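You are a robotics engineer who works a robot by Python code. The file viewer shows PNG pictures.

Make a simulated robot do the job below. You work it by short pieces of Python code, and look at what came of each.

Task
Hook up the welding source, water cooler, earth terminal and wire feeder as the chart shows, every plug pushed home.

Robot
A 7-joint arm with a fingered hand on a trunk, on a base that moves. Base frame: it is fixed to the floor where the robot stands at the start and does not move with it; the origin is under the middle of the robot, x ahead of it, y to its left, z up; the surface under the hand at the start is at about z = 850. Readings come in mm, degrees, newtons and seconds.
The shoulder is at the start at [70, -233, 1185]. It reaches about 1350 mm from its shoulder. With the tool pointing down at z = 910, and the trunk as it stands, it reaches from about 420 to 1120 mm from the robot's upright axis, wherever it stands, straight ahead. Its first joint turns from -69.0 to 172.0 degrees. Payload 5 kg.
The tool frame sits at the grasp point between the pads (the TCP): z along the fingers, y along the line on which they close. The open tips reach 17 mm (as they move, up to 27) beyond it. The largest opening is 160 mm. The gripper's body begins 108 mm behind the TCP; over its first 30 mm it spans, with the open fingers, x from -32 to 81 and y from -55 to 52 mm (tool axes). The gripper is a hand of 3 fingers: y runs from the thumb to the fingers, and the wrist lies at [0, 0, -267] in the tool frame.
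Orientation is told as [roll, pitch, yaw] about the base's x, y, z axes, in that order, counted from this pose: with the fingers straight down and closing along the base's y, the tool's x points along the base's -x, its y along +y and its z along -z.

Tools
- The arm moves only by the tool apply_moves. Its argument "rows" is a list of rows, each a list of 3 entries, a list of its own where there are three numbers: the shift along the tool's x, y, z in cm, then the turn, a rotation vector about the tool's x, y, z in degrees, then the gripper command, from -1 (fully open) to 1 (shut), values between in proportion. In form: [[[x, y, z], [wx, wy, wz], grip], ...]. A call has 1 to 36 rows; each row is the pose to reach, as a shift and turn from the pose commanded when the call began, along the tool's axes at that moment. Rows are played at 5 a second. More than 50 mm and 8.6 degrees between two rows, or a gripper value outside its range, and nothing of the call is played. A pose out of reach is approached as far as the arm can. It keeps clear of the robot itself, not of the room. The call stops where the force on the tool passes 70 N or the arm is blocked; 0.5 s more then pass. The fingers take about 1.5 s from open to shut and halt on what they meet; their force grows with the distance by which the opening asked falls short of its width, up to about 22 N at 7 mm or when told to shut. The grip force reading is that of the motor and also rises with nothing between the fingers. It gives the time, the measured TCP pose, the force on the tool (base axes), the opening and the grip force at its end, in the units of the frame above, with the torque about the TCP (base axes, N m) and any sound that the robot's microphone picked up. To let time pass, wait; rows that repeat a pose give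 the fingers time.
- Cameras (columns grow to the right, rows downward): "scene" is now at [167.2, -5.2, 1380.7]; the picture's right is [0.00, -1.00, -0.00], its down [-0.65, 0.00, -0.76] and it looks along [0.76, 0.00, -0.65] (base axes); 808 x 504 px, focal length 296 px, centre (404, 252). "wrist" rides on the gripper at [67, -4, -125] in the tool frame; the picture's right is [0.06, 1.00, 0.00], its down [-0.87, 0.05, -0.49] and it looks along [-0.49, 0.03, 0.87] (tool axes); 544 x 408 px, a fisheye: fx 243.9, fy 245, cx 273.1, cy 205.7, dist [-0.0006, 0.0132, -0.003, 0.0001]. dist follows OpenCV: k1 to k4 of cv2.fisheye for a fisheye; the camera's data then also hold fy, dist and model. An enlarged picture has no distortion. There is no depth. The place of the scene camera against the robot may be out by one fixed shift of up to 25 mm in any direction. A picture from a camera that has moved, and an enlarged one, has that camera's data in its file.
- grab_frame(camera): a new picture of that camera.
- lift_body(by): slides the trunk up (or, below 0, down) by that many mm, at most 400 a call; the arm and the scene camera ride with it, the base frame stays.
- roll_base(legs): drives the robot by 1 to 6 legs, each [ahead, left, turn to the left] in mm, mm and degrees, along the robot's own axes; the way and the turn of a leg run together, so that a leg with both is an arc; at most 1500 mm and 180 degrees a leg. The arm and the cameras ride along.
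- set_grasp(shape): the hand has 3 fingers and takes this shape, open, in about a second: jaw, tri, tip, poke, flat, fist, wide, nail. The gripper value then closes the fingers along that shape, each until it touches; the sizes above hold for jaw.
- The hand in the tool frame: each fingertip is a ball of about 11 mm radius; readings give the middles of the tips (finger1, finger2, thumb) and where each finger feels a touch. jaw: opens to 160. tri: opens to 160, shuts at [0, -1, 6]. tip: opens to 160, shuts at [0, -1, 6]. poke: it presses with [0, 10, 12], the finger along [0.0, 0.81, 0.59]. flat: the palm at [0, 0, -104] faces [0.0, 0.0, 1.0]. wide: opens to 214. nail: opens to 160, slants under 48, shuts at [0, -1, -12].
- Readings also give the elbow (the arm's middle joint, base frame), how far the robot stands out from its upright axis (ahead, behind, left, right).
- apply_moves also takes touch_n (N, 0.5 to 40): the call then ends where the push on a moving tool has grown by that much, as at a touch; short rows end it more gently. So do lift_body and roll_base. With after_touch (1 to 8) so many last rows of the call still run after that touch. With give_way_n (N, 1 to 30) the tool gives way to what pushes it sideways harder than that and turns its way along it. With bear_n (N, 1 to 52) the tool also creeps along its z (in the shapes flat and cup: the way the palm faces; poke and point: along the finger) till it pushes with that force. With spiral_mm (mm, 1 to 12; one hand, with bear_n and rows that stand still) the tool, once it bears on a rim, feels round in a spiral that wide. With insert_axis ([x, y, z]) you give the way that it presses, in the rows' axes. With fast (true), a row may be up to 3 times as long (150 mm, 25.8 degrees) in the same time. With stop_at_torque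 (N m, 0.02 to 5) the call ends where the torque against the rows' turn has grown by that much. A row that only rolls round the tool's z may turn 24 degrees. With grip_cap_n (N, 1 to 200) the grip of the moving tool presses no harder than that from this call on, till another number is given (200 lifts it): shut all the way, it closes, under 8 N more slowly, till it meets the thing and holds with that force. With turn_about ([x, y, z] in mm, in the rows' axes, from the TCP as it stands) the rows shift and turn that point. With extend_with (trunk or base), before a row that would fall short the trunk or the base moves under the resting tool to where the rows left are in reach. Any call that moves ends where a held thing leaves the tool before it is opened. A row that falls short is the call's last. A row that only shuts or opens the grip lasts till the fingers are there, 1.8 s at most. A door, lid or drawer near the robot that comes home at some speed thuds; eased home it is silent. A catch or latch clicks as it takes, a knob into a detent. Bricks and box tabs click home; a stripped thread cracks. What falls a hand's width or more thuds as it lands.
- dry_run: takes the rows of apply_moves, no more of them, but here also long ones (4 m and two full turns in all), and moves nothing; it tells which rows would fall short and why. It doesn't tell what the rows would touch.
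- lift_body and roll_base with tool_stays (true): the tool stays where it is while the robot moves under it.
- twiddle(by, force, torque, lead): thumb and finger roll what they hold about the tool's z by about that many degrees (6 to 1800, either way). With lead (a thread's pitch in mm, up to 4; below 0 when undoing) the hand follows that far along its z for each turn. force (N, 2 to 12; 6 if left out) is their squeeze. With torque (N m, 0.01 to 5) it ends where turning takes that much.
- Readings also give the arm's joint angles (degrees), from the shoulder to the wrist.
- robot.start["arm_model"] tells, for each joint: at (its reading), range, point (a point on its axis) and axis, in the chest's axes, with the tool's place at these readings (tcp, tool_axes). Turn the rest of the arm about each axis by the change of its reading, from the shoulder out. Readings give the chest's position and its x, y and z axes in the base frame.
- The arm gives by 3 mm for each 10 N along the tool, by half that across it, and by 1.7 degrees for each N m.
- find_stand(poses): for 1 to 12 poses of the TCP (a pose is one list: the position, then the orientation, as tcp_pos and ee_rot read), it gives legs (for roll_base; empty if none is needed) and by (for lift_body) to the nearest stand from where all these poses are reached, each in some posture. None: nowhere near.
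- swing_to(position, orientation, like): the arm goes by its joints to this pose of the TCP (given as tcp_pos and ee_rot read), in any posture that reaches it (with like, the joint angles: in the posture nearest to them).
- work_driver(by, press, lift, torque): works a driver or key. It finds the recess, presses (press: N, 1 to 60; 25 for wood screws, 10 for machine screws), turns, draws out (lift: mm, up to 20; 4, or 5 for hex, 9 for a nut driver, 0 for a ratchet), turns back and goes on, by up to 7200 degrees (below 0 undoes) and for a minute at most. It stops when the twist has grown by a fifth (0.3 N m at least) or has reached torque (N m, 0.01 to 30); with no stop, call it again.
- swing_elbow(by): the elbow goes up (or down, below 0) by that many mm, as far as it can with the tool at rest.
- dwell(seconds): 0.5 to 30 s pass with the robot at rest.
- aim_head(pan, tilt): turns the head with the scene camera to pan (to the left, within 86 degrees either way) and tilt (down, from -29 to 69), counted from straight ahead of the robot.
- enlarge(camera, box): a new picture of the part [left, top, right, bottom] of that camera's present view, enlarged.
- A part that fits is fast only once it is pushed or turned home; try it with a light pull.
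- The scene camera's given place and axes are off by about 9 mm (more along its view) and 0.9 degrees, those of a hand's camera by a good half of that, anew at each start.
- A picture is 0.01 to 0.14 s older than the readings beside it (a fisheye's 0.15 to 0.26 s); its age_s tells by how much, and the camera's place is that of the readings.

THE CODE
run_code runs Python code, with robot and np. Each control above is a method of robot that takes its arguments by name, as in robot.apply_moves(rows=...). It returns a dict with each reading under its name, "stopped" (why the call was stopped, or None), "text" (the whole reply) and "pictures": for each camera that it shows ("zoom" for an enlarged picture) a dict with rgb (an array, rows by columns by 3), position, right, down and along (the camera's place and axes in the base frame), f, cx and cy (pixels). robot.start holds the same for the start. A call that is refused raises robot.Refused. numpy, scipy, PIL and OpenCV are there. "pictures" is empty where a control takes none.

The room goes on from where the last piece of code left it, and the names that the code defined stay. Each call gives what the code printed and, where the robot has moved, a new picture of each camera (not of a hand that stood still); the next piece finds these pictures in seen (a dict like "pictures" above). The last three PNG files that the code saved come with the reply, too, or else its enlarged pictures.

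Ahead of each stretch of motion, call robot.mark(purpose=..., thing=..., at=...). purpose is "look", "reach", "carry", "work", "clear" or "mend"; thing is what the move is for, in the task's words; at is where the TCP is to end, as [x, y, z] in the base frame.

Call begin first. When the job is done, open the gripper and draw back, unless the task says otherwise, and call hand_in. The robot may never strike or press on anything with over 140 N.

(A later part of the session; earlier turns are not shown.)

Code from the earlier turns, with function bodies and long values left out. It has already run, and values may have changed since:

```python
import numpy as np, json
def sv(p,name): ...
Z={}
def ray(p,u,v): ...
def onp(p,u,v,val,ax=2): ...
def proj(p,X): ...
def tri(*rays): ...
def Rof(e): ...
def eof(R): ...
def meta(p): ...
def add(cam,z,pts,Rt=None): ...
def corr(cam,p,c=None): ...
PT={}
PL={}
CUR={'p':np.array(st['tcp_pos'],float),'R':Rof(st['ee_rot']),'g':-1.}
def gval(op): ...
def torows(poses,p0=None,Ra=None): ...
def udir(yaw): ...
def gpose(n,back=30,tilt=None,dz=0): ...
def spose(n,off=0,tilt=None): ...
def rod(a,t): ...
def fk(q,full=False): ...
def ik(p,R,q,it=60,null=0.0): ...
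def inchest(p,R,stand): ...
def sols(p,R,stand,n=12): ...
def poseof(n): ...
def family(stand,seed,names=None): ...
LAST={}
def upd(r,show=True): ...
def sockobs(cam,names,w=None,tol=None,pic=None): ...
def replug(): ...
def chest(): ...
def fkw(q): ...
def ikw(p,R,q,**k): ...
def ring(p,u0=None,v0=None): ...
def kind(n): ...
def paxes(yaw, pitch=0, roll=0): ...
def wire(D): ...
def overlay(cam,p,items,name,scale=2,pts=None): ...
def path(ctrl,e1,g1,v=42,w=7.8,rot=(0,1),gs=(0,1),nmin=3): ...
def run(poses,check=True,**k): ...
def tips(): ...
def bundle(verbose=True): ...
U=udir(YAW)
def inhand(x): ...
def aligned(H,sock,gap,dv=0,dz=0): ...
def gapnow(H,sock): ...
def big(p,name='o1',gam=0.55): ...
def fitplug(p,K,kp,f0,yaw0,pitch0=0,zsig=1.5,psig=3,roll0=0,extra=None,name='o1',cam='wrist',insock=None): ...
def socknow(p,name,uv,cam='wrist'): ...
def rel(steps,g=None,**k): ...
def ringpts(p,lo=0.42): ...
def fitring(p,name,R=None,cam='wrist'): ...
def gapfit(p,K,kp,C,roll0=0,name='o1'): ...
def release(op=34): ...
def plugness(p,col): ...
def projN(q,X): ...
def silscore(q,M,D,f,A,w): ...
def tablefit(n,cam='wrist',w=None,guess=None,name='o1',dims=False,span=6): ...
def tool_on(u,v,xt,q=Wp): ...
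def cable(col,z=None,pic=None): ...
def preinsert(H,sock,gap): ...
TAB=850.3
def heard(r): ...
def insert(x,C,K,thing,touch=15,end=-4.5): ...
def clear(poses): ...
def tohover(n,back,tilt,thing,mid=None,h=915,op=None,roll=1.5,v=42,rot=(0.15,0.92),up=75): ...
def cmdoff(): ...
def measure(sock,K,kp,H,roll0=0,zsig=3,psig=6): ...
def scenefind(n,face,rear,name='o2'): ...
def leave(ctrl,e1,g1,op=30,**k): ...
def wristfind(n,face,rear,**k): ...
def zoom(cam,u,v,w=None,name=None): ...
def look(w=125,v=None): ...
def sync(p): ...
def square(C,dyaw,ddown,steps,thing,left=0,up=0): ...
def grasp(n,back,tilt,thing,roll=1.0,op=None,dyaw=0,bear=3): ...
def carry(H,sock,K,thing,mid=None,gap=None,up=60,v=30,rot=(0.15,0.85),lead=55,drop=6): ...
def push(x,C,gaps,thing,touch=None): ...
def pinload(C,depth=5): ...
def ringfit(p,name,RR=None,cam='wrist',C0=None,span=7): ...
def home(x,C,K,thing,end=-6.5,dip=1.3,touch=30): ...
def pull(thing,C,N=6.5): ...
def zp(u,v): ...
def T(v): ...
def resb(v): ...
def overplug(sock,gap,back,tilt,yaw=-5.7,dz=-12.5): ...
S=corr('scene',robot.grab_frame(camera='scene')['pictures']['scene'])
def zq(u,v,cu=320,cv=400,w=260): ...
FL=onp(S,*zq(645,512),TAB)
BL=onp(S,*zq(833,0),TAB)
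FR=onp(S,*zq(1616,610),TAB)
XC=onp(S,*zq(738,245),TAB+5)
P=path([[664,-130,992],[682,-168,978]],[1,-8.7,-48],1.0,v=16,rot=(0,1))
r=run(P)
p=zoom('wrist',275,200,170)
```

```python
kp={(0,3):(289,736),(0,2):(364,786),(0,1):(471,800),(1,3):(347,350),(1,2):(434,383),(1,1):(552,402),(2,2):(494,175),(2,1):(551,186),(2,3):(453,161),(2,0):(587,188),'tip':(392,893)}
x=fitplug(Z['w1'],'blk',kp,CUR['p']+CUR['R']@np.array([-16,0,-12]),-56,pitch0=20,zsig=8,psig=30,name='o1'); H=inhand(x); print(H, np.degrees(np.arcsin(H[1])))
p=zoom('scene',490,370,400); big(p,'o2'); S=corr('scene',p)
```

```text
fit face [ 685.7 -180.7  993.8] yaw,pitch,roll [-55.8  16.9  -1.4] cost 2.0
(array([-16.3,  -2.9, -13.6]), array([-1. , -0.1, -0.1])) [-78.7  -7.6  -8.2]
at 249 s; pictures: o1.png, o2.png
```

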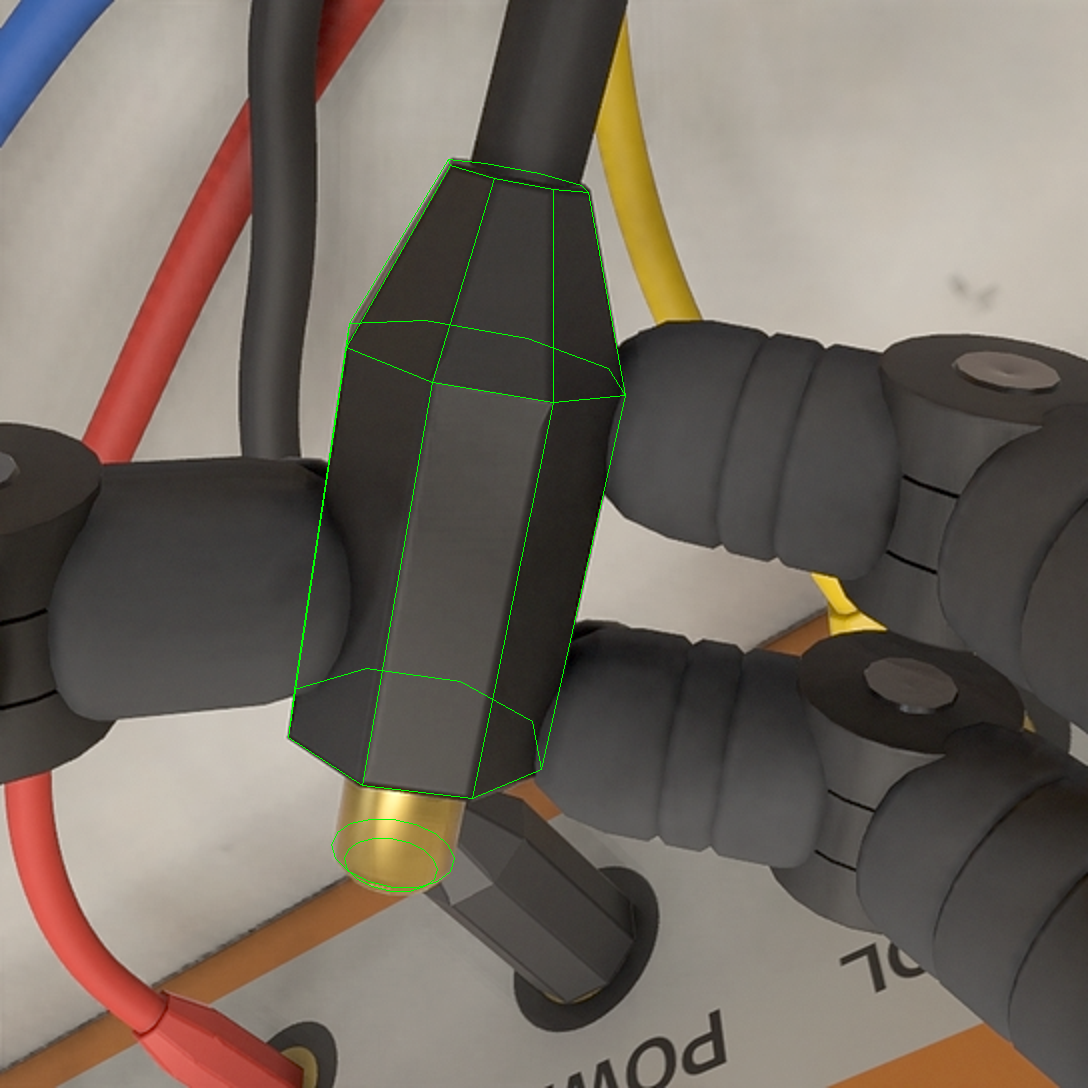

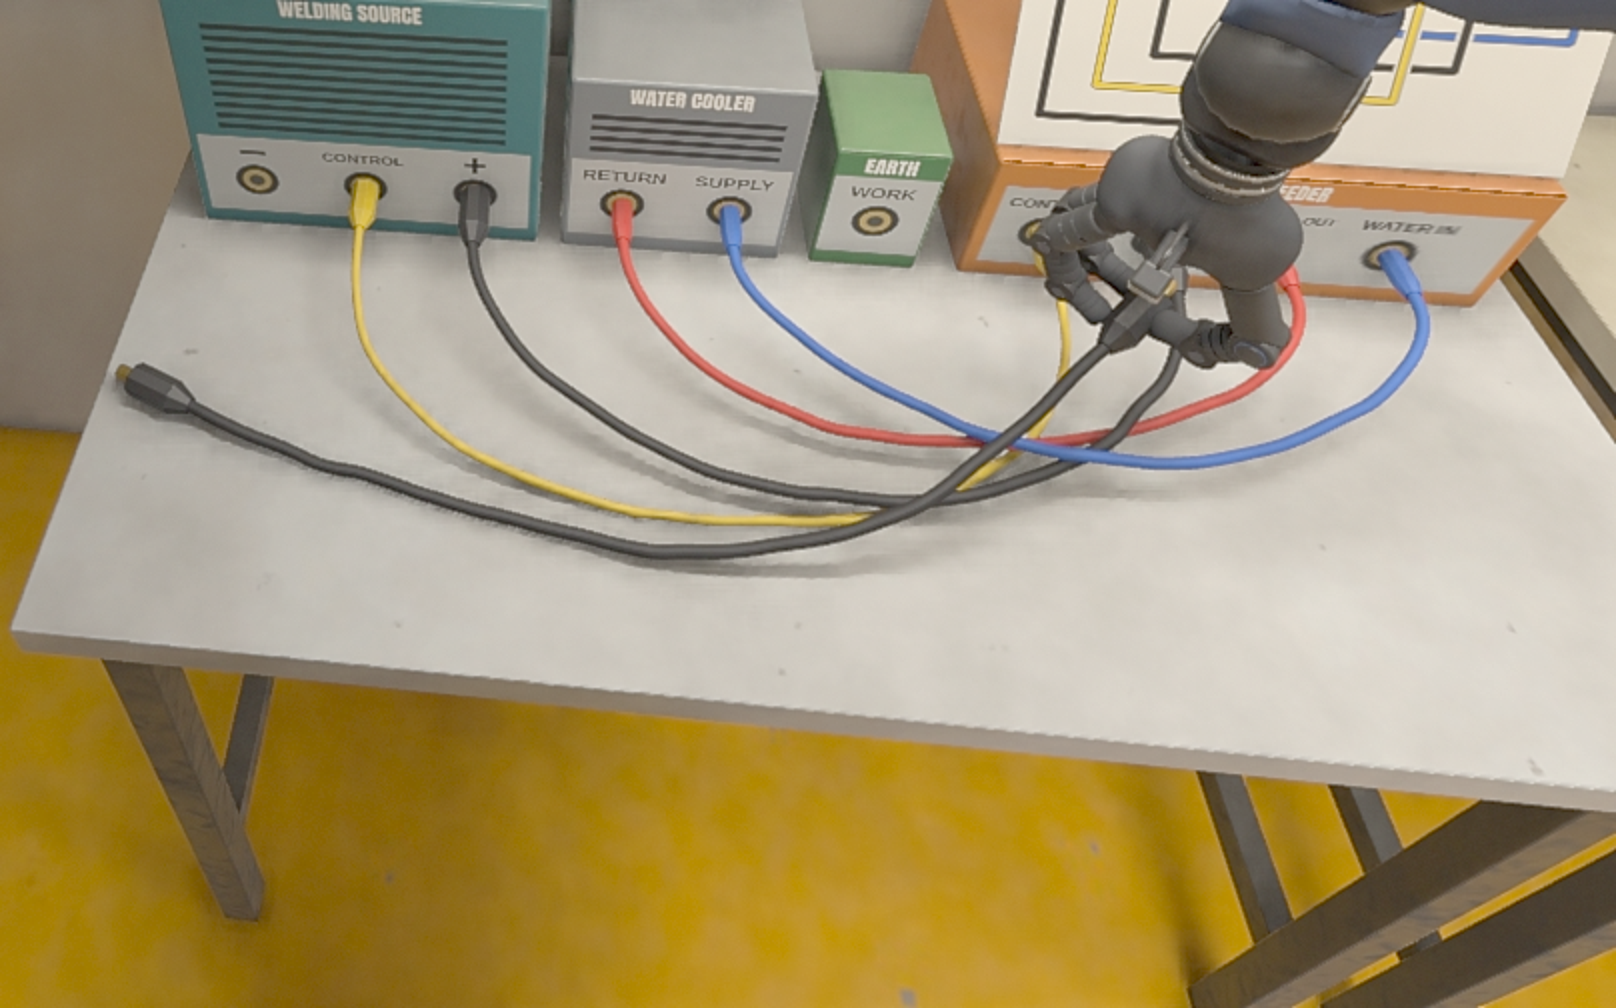

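```python
def onz(u,v,z): return onp(S,u/2,v/2,z).round()
print('B',onz(130,378,863),onz(190,405,863),'blue',onz(1180,462,880),onz(1180,462,860),'edge',onz(1250,735,TAB),'apex',onz(690,552,856))
yawp=-92; e=[1.0,4.0,yawp+7.6]; R=Rof(e)
f,a=H; sh=f-38.2*a; ps=np.array([548,-208,0.]); ps[2]=TAB+12.4+1.5-(R@sh)[2]
print(ps,'plug face z',(ps+R@f)[2],'front tip bottom',(ps+R@np.array([-15,19,-12]))[2]-11)
P=path([[620,-195,985],[552,-208,950],ps],e,1.0,v=22,rot=(0,0.85))
robot.mark(purpose='mend',thing='black earth cable: set the slipped plug down to grip it anew',at=ps.tolist())
r=run(P); print(r['fingertips'],r.get('touch'),heard(r))
look(140,222); sync(Z['w1'])
```

```text
B [715. 564. 863.] [690. 513. 863.] blue [ 627. -215.  880.] [ 638. -228.  860.] edge [ 458. -192.  850.] apex [575. 143. 856.]
[ 548.  -208.   854.6] plug face z 866.9628342752079 front tip bottom 854.8795484081382
t 252.2 stop: None | tcp [549.8, -206.8, 854.8] [0.9, 4.3, -84.6] F [-0.4, -0.6, -0.9] T [0.08, 0.02, 0.02] open 13.0 gf 21.9 q [86.0, 74.0, -122.0, 110.0, -54.0, -9.0, 117.0]
[[15.3, 21.1, -7.0], [-14.8, 18.0, -11.7], [-0.4, -19.0, -13.8]] [[16.5, 12.6, -8.4], [-12.9, 10.1, -12.1], [2.0, -11.3, -8.7]] []
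  picture pose minus reading [-2.3 -0.7  1. ] [-0.2  0.1 -0.1]
at 252 s; pictures: scene, wrist, o1.png
```

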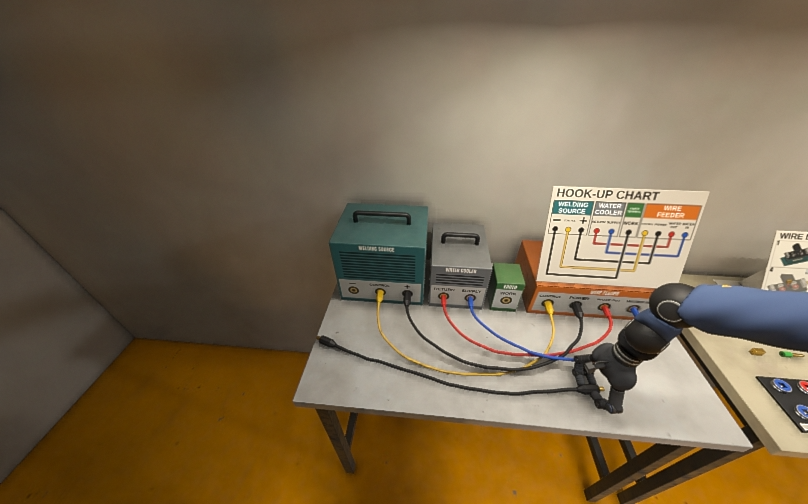

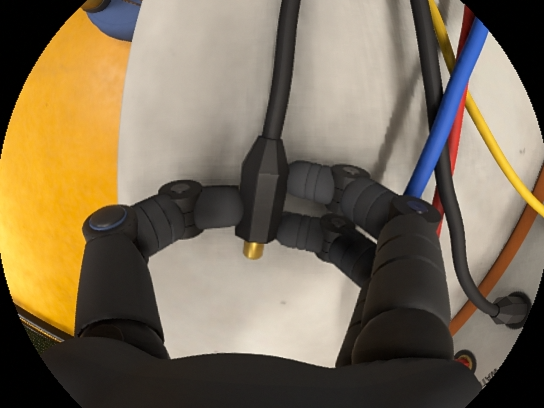

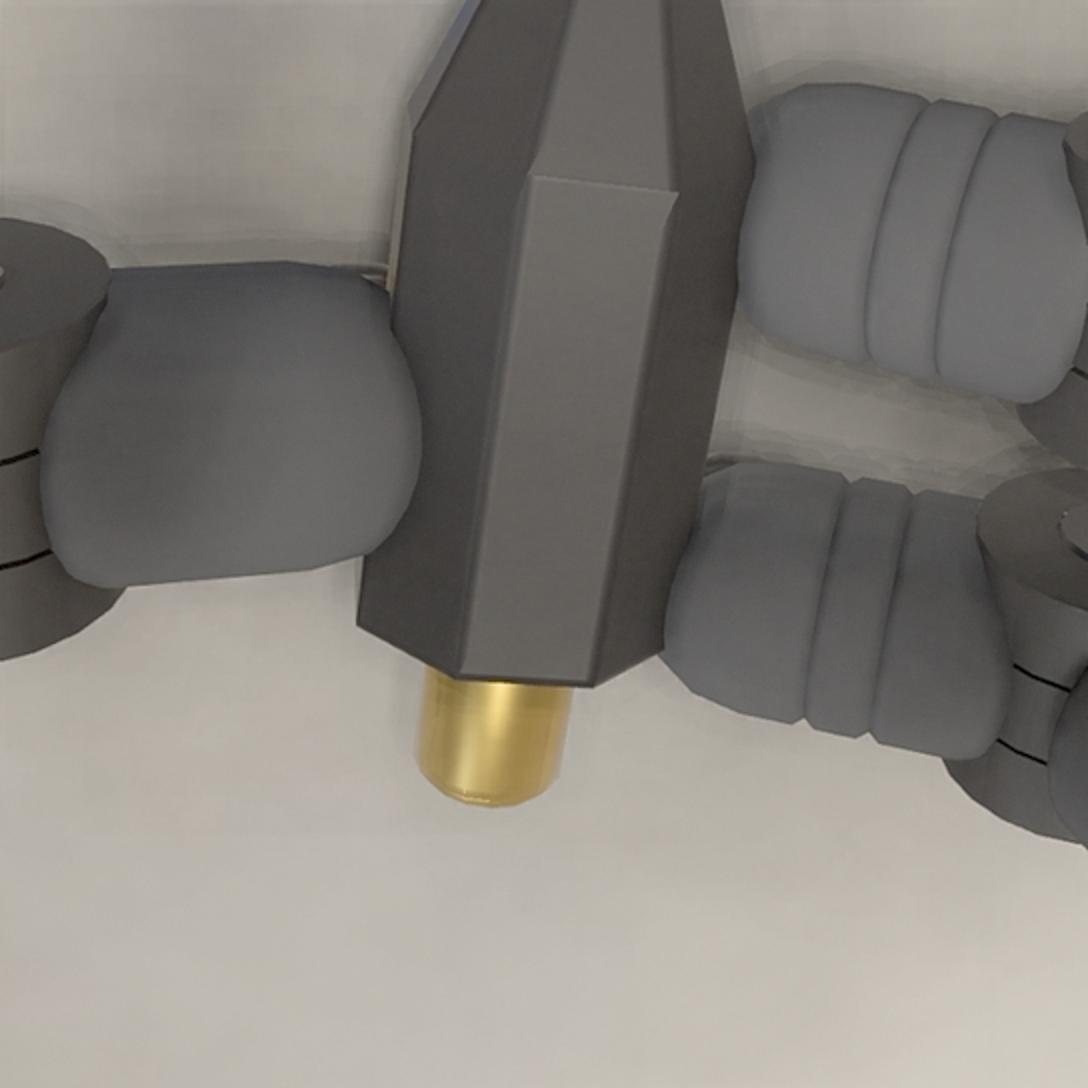

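```python
pg=CUR['p']-17*udir(-90); pg[2]=853
P=leave([CUR['p']*0.5+pg*0.5+[0,0,2],pg],[1,-5,-90],gval(38),op=38,v=8,w=4)
robot.mark(purpose='reach',thing='black earth cable, right plug',at=pg.tolist())
r=run(P)
look(140,222); sync(Z['w1'])
tablefit('b2R',guess=(CUR['p']+33*udir(-90),-90),w=140,span=5,name='o2')
```

```text
t 254.3 stop: None | tcp [549.0, -190.6, 853.6] [1.5, -5.4, -90.1] F [-0.3, 0.7, 0.1] T [0.0, 0.01, -0.04] open 38.5 gf 0.0 q [88.0, 68.0, -124.0, 114.0, -59.0, -20.0, 132.0]
  picture pose minus reading [-1.3  1.  -0.5] [-0.   0.1 -0.1]
b2R wrist face [ 545.8 -226.   862.7] yaw -90.5 moved [-1.9 -3.4  0. ] score 0.68
at 254 s; pictures: scene, wrist, o1.png, o2.png
```

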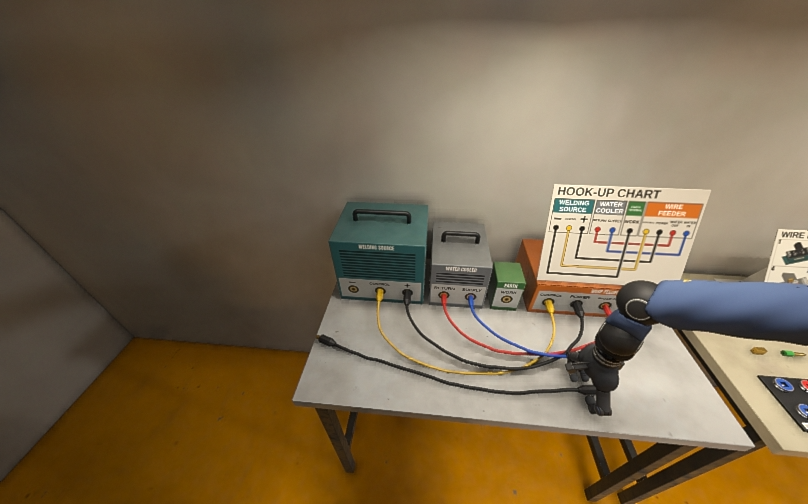

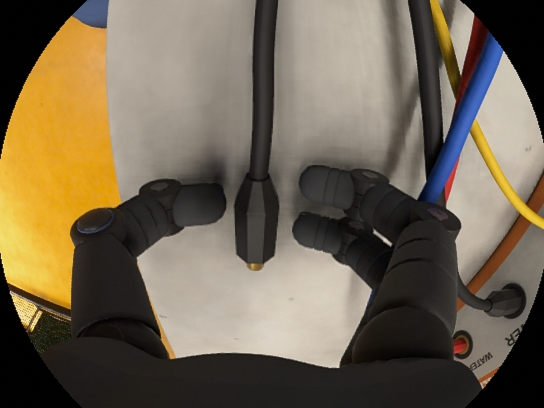

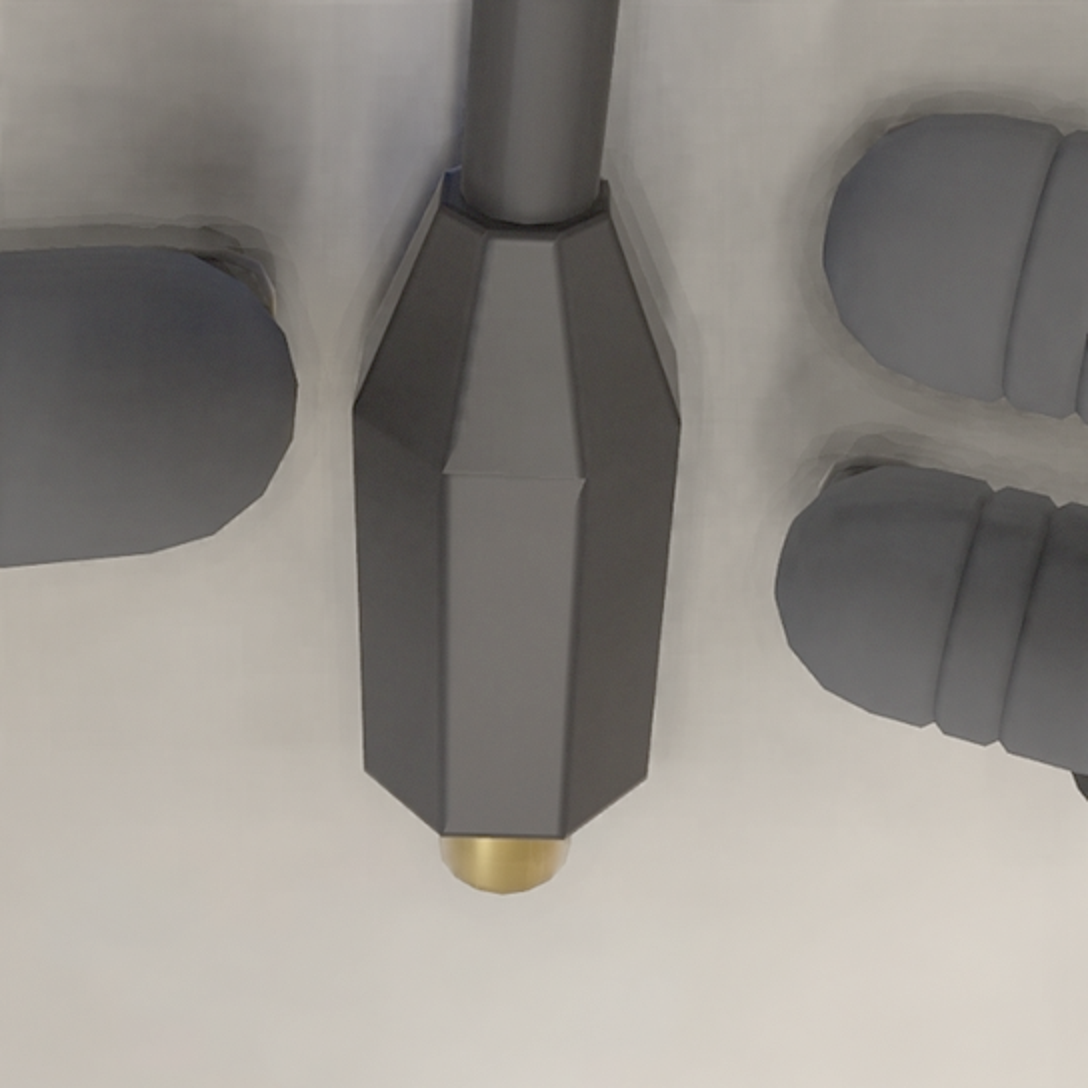

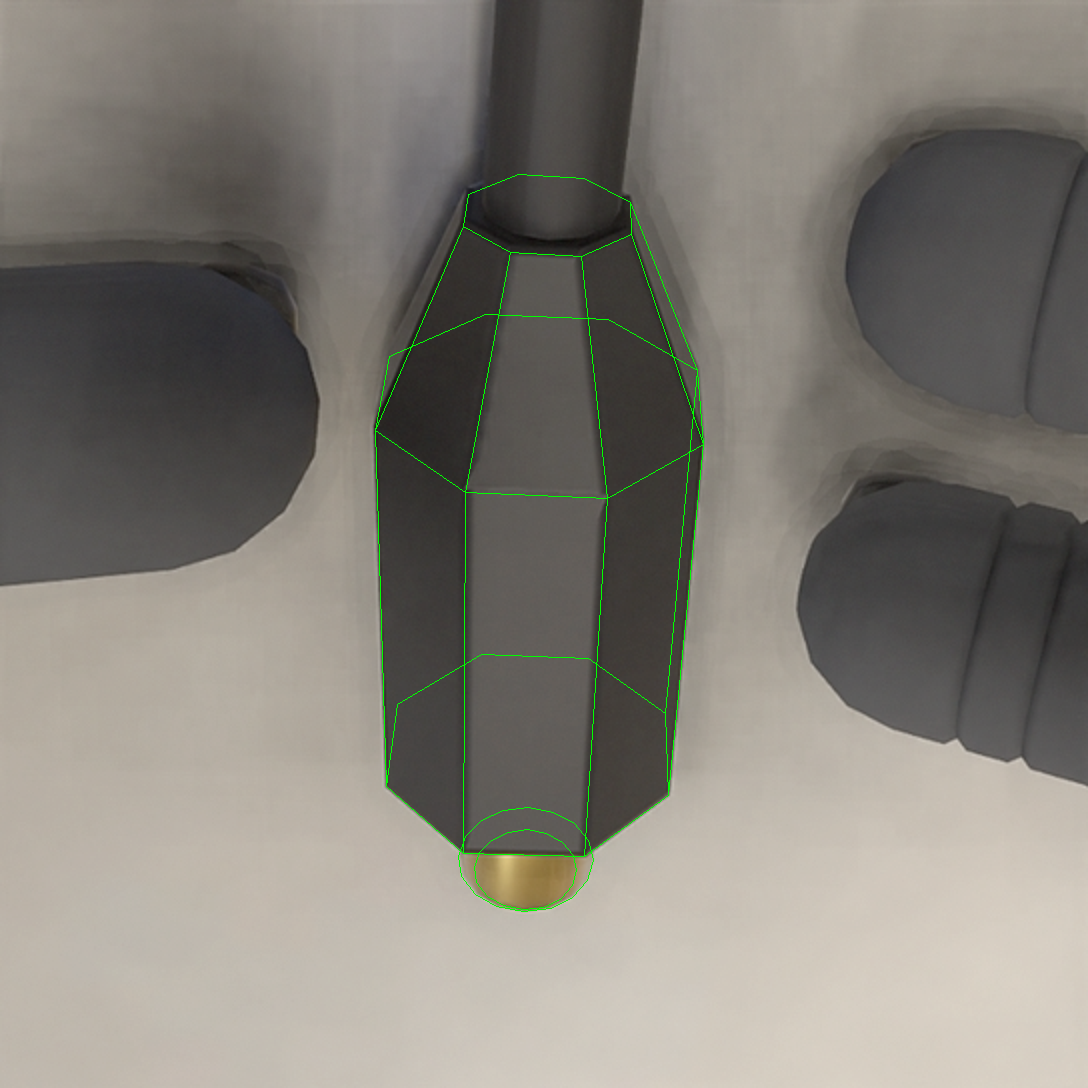

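```python
sync(Z['last']); f,yaw=PL['b2R']
a=(f-CUR['p'])@udir(yaw)-31.5; b=(f-20*udir(yaw)-CUR['p'])@udir(yaw+90)+0.8; print(a,b)
sh=(CUR['R'].T@(a*udir(yaw)+b*udir(yaw+90)+np.array([0,0,-1.5]))/10).tolist(); o=[0,0,0]
robot.mark(purpose='reach',thing='black earth cable, right plug',at=(CUR['p']+CUR['R']@np.array(sh)*10).tolist())
r=upd(robot.apply_moves(rows=[[sh,o,gval(33)]]*3+[[sh,o,1.0]]*4,bear_n=3)); CUR['g']=1.0
print(r['fingertips'],r.get('touch'))
look(140,222); sync(Z['w1'])
p=zoom('scene',490,370,400); big(p,'o2'); S=corr('scene',p)
```

```text
picture pose minus reading [0. 0. 0.] [0. 0. 0.]
4.889712624658017 -0.8051016811834537
t 256.4 stop: None | tcp [548.4, -194.3, 848.4] [1.5, -5.3, -90.1] F [-0.3, -0.2, 4.9] T [0.03, -0.06, 0.0] open 20.9 gf 21.6 q [88.0, 69.0, -124.0, 113.0, -58.0, -20.0, 131.0]
[[15.3, 17.2, -13.9], [-14.6, 20.5, -13.1], [-0.4, -19.9, -15.7]] [[12.1, 10.9, -13.7], [-14.7, 12.6, -12.5], [-0.3, -12.5, -15.3]]
  picture pose minus reading [-2.7  1.   0.5] [-0.2  0.2  0.1]
at 256 s; pictures: scene, wrist, o1.png, o2.png
```

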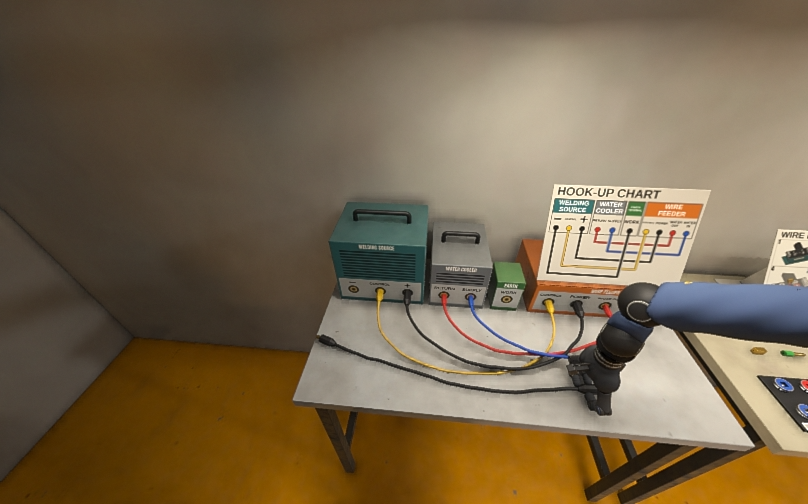

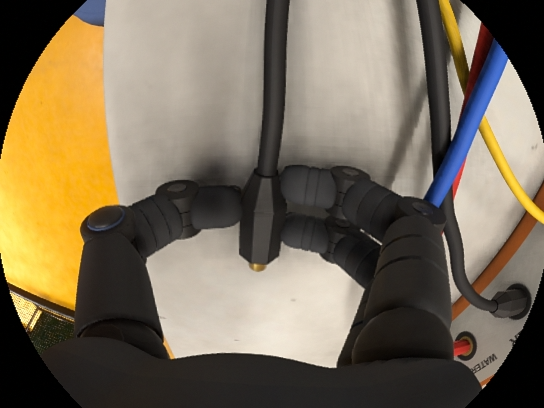

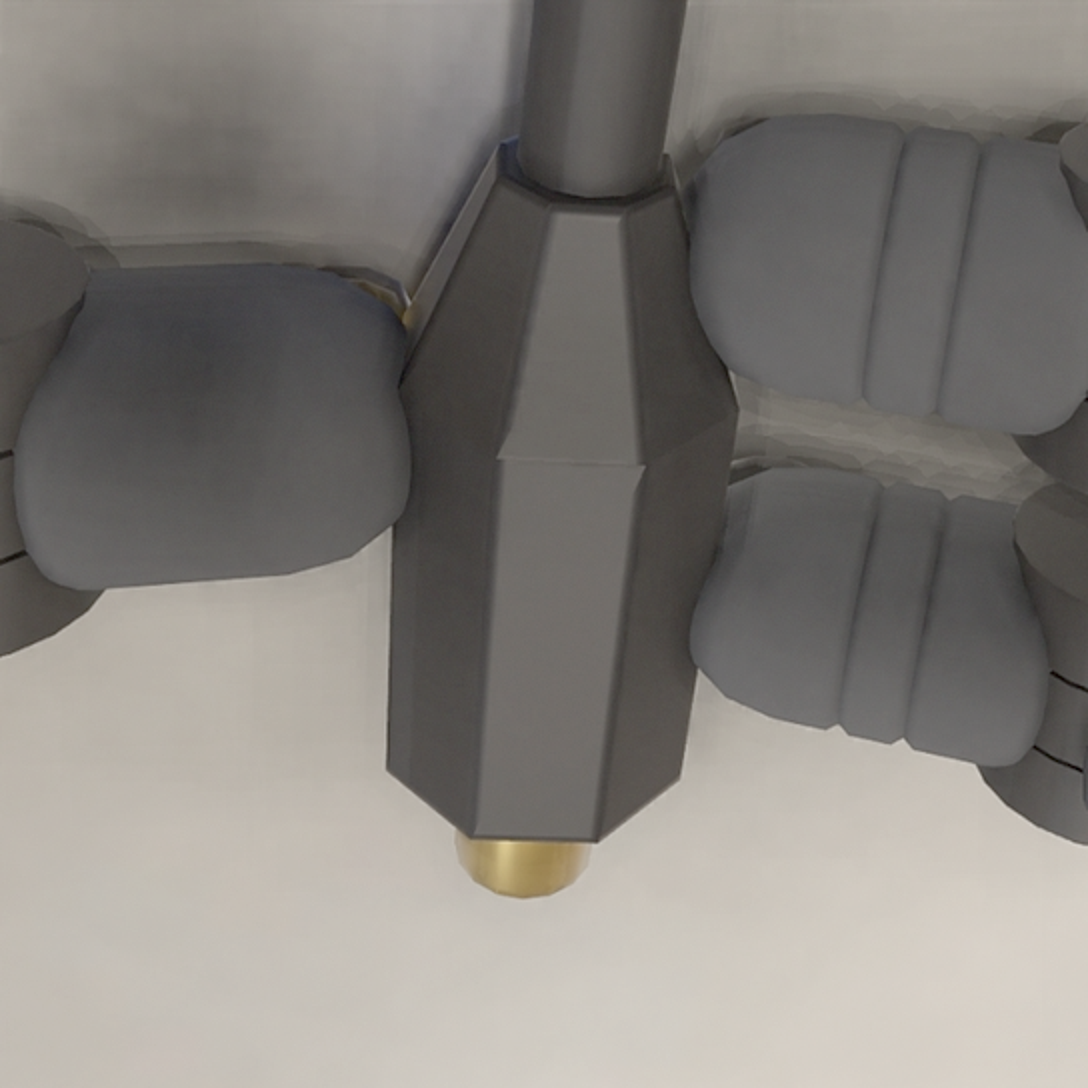

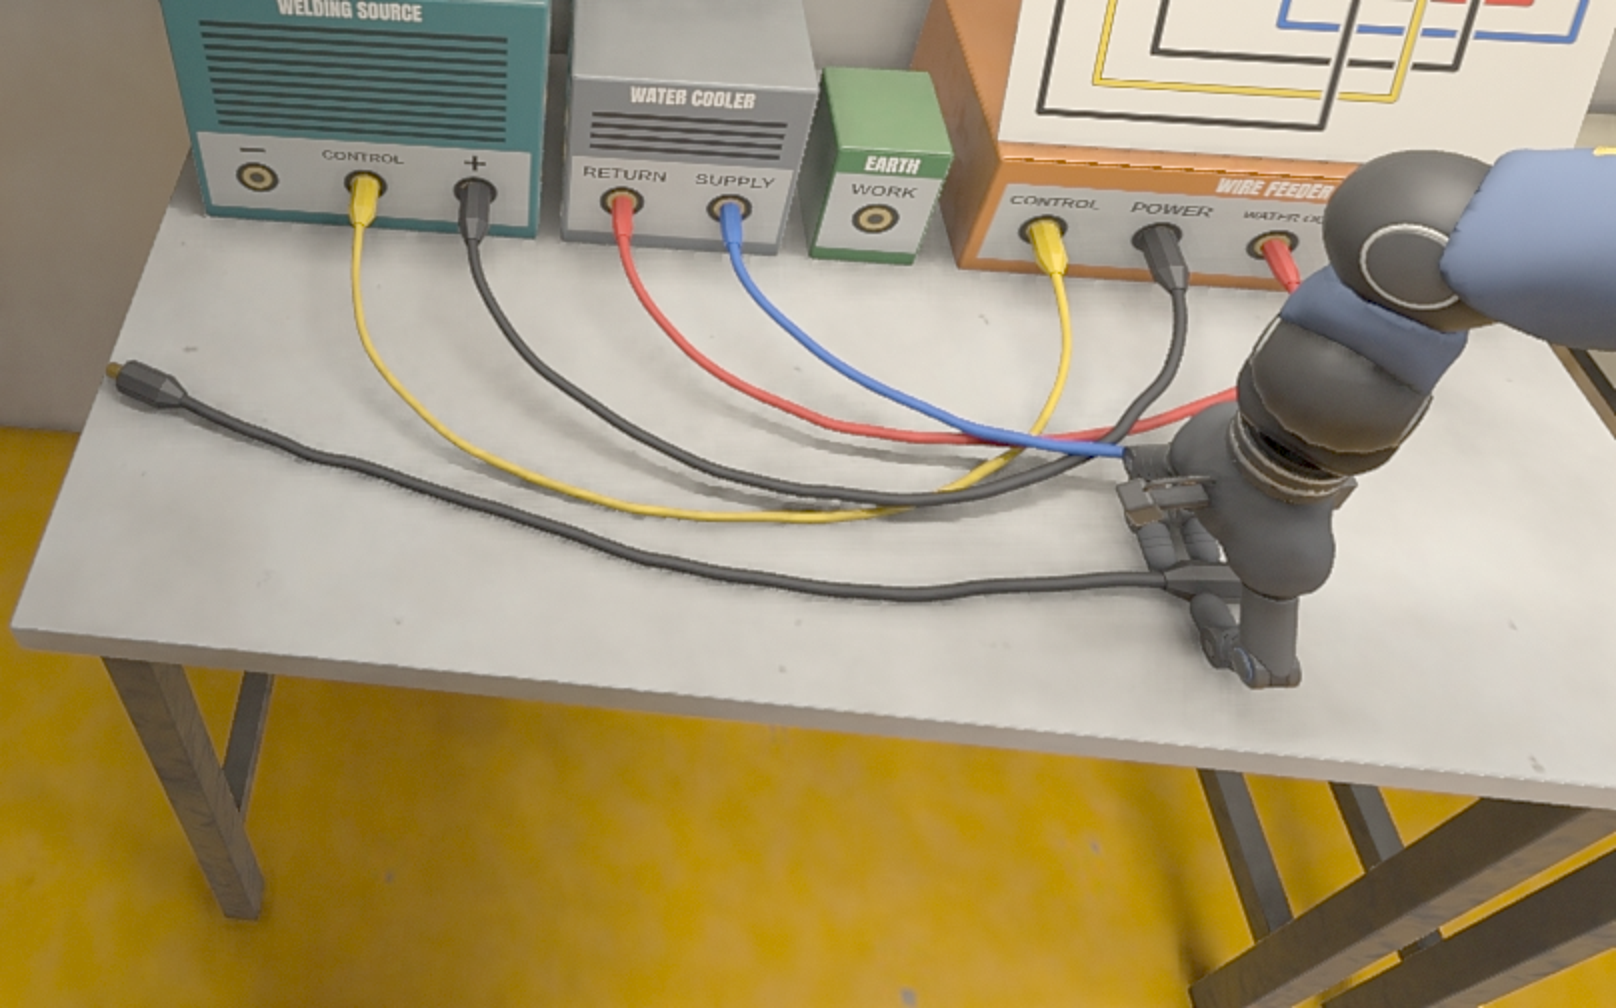

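```python
kp={(0,3):(388,769),(0,2):(473,839),(0,1):(598,842),(0,0):(680,778),(1,2):(498,459),(1,1):(644,465),(1,0):(738,410),(2,2):(552,208),(2,1):(626,212),'tip':(522,898)}
x=fitplug(Z['w1'],'blk',kp,PL['b2R'][0],-90,zsig=2,psig=2,name=None); H=inhand(x); print(H)
Rz=rod([0,0,1],np.radians(2.0)); Hc=(Rz@H[0],Rz@H[1])   # the cable's stiffness will yaw the plug in the pinch
pp,ee=preinsert(Hc,'eW',25); print(pp,ee)
P=path([CUR['p']+[0,0,90],[620,-200,1020],[745,-185,1000],[748,-70,945],pp-22*U+[0,0,6],pp],ee,1.0,v=28,rot=(0.2,0.85))
Bc=onz(148,385,863); print(Bc)
for p_,R_,_ in P:
    tip_=p_+R_@(H[0]+16*H[1]); cl=p_+R_@(H[0]-54.5*H[1]); aw=-(R_@H[1]); ch=Bc-cl
    th=np.arccos(aw@ch/np.linalg.norm(ch))
    print(p_.round(),'yaw %.0f'%eof(R_)[2],'tip room %.0f'%((PT['eW']-tip_)@U),'chord %.0f natural %.0f'%(np.linalg.norm(ch),753*(1-.1*th*th)))
print(clear(P))
```

```text
fit face [ 546.3 -225.1  862.6] yaw,pitch,roll [-92.1   0.2  -2.1] cost 0.5
(array([-32.9,   0.9, -10.8]), array([-1. , -0. ,  0.1]))
[770.9 -37.5 896.8] [ 1.3 -5.1 -1.7]
[706. 548. 863.]
[ 546. -193.  855.] yaw -90 tip room 260 chord 736 natural 751
[ 548. -193.  874.] yaw -90 tip room 258 chord 736 natural 751
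[ 556. -194.  900.] yaw -90 tip room 250 chord 736 natural 751
[ 570. -193.  924.] yaw -90 tip room 236 chord 735 natural 750
[ 588. -192.  945.] yaw -83 tip room 213 chord 733 natural 747
[ 608. -188.  959.] yaw -76 tip room 188 chord 729 natural 742
[ 626. -183.  968.] yaw -68 tip room 164 chord 724 natural 734
[ 643. -177.  973.] yaw -60 tip room 142 chord 719 natural 725
[ 659. -170.  976.] yaw -52 tip room 122 chord 712 natural 714
[ 675. -161.  976.] yaw -45 tip room 103 chord 705 natural 701
[ 689. -151.  974.] yaw -37 tip room 86 chord 696 natural 685
[ 703. -139.  971.] yaw -29 tip room 71 chord 685 natural 668
[ 715. -126.  964.] yaw -22 tip room 57 chord 673 natural 648
[ 727. -110.  956.] yaw -14 tip room 46 chord 659 natural 627
[739. -90. 944.] yaw -6 tip room 36 chord 640 natural 603
[748. -69. 929.] yaw -2 tip room 29 chord 619 natural 589
[756. -49. 912.] yaw -2 tip room 22 chord 597 natural 593
[765. -38. 900.] yaw -2 tip room 14 chord 586 natural 596
[771. -37. 897.] yaw -2 tip room 9 chord 586 natural 598
25.4
at 256 s; pictures: none, as the robot has not moved
```

```python
robot.mark(purpose='carry',thing='black earth cable, right plug to earth WORK',at=pp.tolist())
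r=run(P); print(r['fingertips'],r.get('touch'),heard(r)); look(140,246); sync(Z['w1'])
```

```text
t 260.7 stop: None | tcp [772.1, -38.7, 894.6] [1.4, -5.0, -1.7] F [0.5, 0.1, -1.1] T [-0.03, -0.01, -0.1] open 19.6 gf 21.7 q [93.0, 47.0, -123.0, 97.0, -55.0, -5.0, 51.0]
[[14.5, 19.1, -13.2], [-13.7, 20.7, -13.2], [-0.4, -19.9, -15.7]] [[13.0, 11.0, -13.9], [-15.4, 11.3, -13.2], [-1.1, -12.0, -14.3]] []
  picture pose minus reading [-1.1 -0.6  0. ] [-0.1  0.1  0.1]
at 261 s; pictures: scene, wrist, o1.png
```

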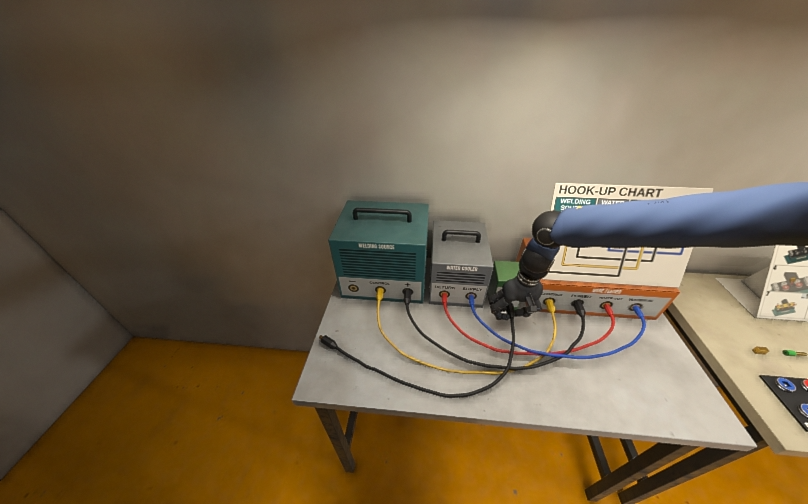

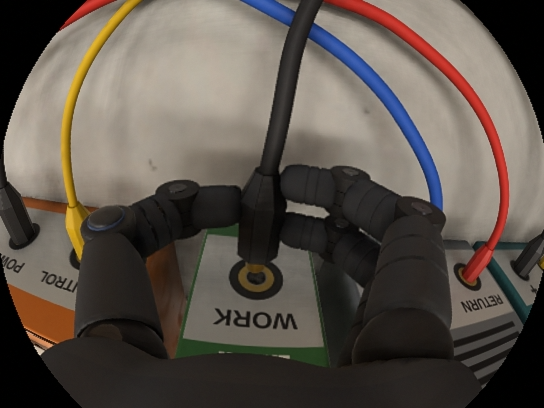

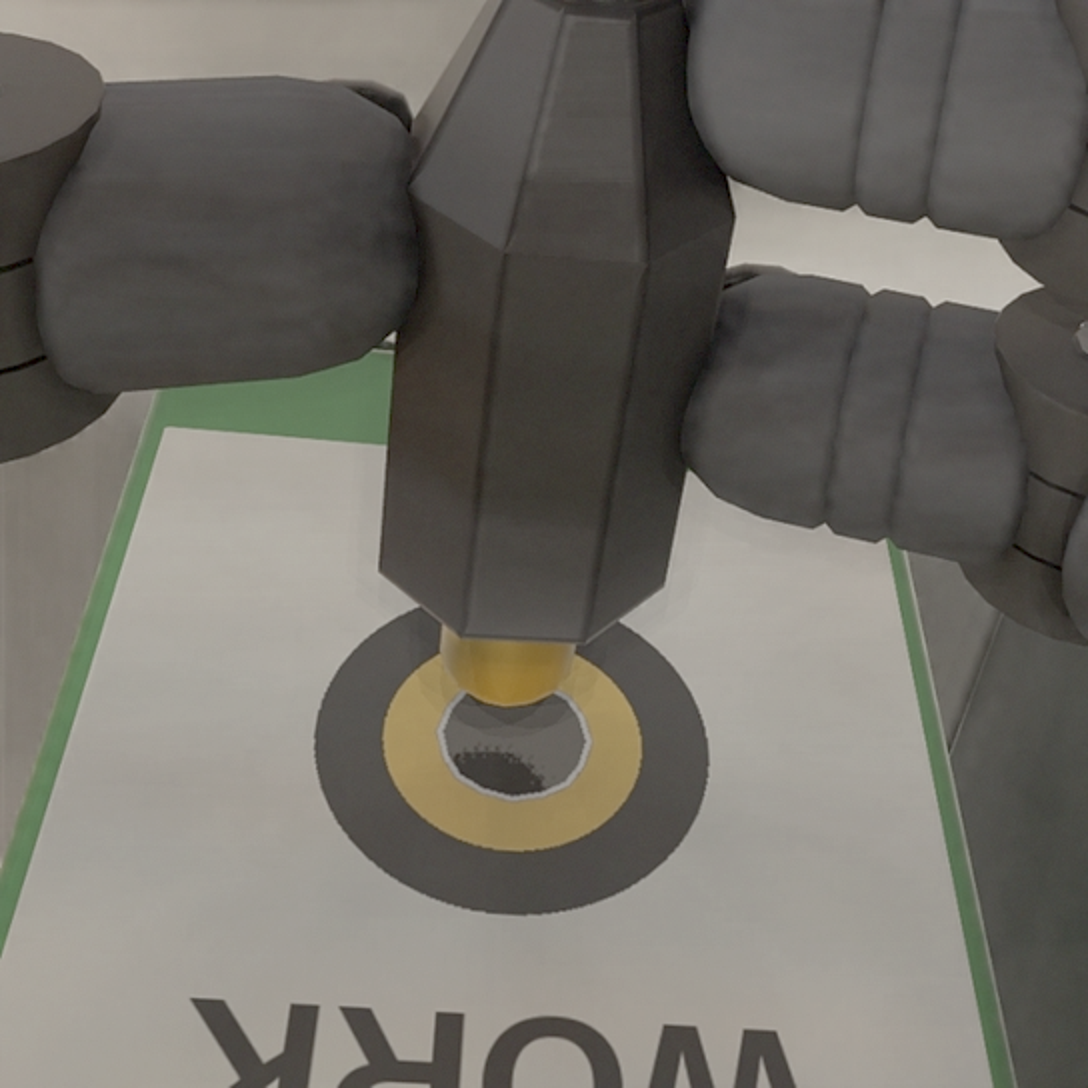

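```python
kp={(0,3):(379,569),(0,2):(462,638),(0,1):(585,643),(0,0):(664,584),(1,3):(411,189),(1,2):(505,250),(1,1):(648,263),(1,0):(735,217),(2,2):(563,10),(2,1):(635,17),'tip':(507,707)}
x,C=measure('eW','blk',kp,H)
M0=np.array(LAST['wrist_torque']);F0=np.array(LAST['ft_force'])
```

```text
eW ring [828.  -41.7 910.7] n 110 99 vs map (ahead,left,up) [ 0.6 -0.2  0.2]
fit face [803.  -40.8 908.8] yaw,pitch,roll [-5.8  2.9 -2.1] cost 1.2
in hand [-33.1  -0.4 -11.3] [-57.1  -4.3   1.9] was [-32.9   0.9 -10.8] [-57.1  -2.2   4.9]
tip to socket: ahead 9.0 left 1.7 up 1.2
at 261 s; pictures: o1.png
```

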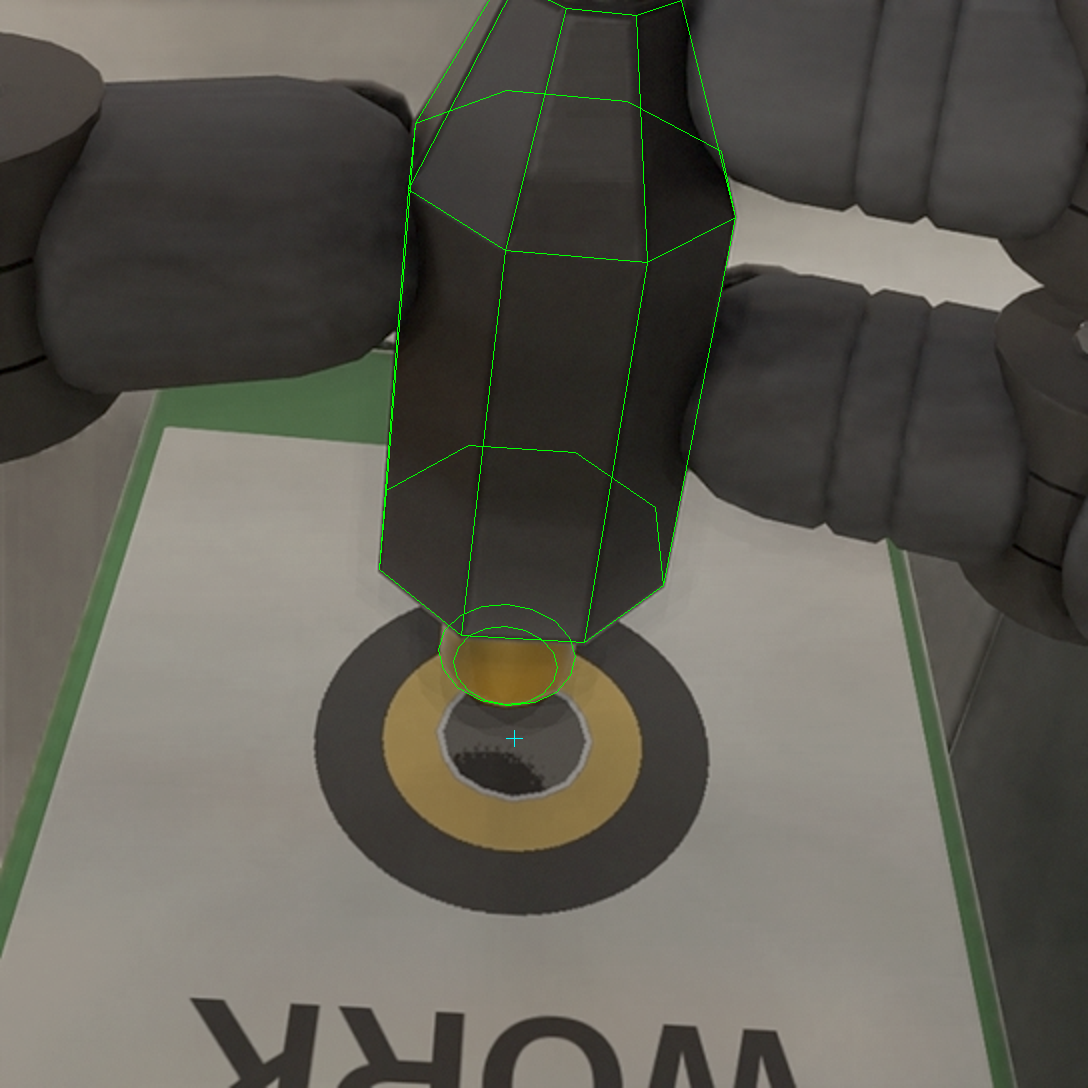

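```python
r=home(x,C,'blk','black earth cable, right plug into earth WORK',end=-6.5,dip=0.8,touch=28)
```

```text
t 264.1 stop: None | tcp [797.2, -40.7, 898.4] [1.4, -1.4, -1.5] F [-19.6, 2.6, -1.8] T [-0.05, -0.32, -0.02] open 19.3 gf 21.9 q [92.0, 44.0, -122.0, 90.0, -58.0, 1.0, 48.0]
   ['heard: snap'] mean [-19.62, 2.53, -2.34] tips [[14.5, 19.1, -13.2], [-13.9, 20.1, -12.9], [-0.4, -19.9, -15.7]]
  axial -20.3 left 0.4 up -1.2 | moment roll 0.02 pitch(down+) -0.10 yaw 0.02
  picture pose minus reading [-0.5  1.1 -0.4] [-0.2 -0.   0.2]
at 264 s; pictures: scene, wrist, o1.png
```

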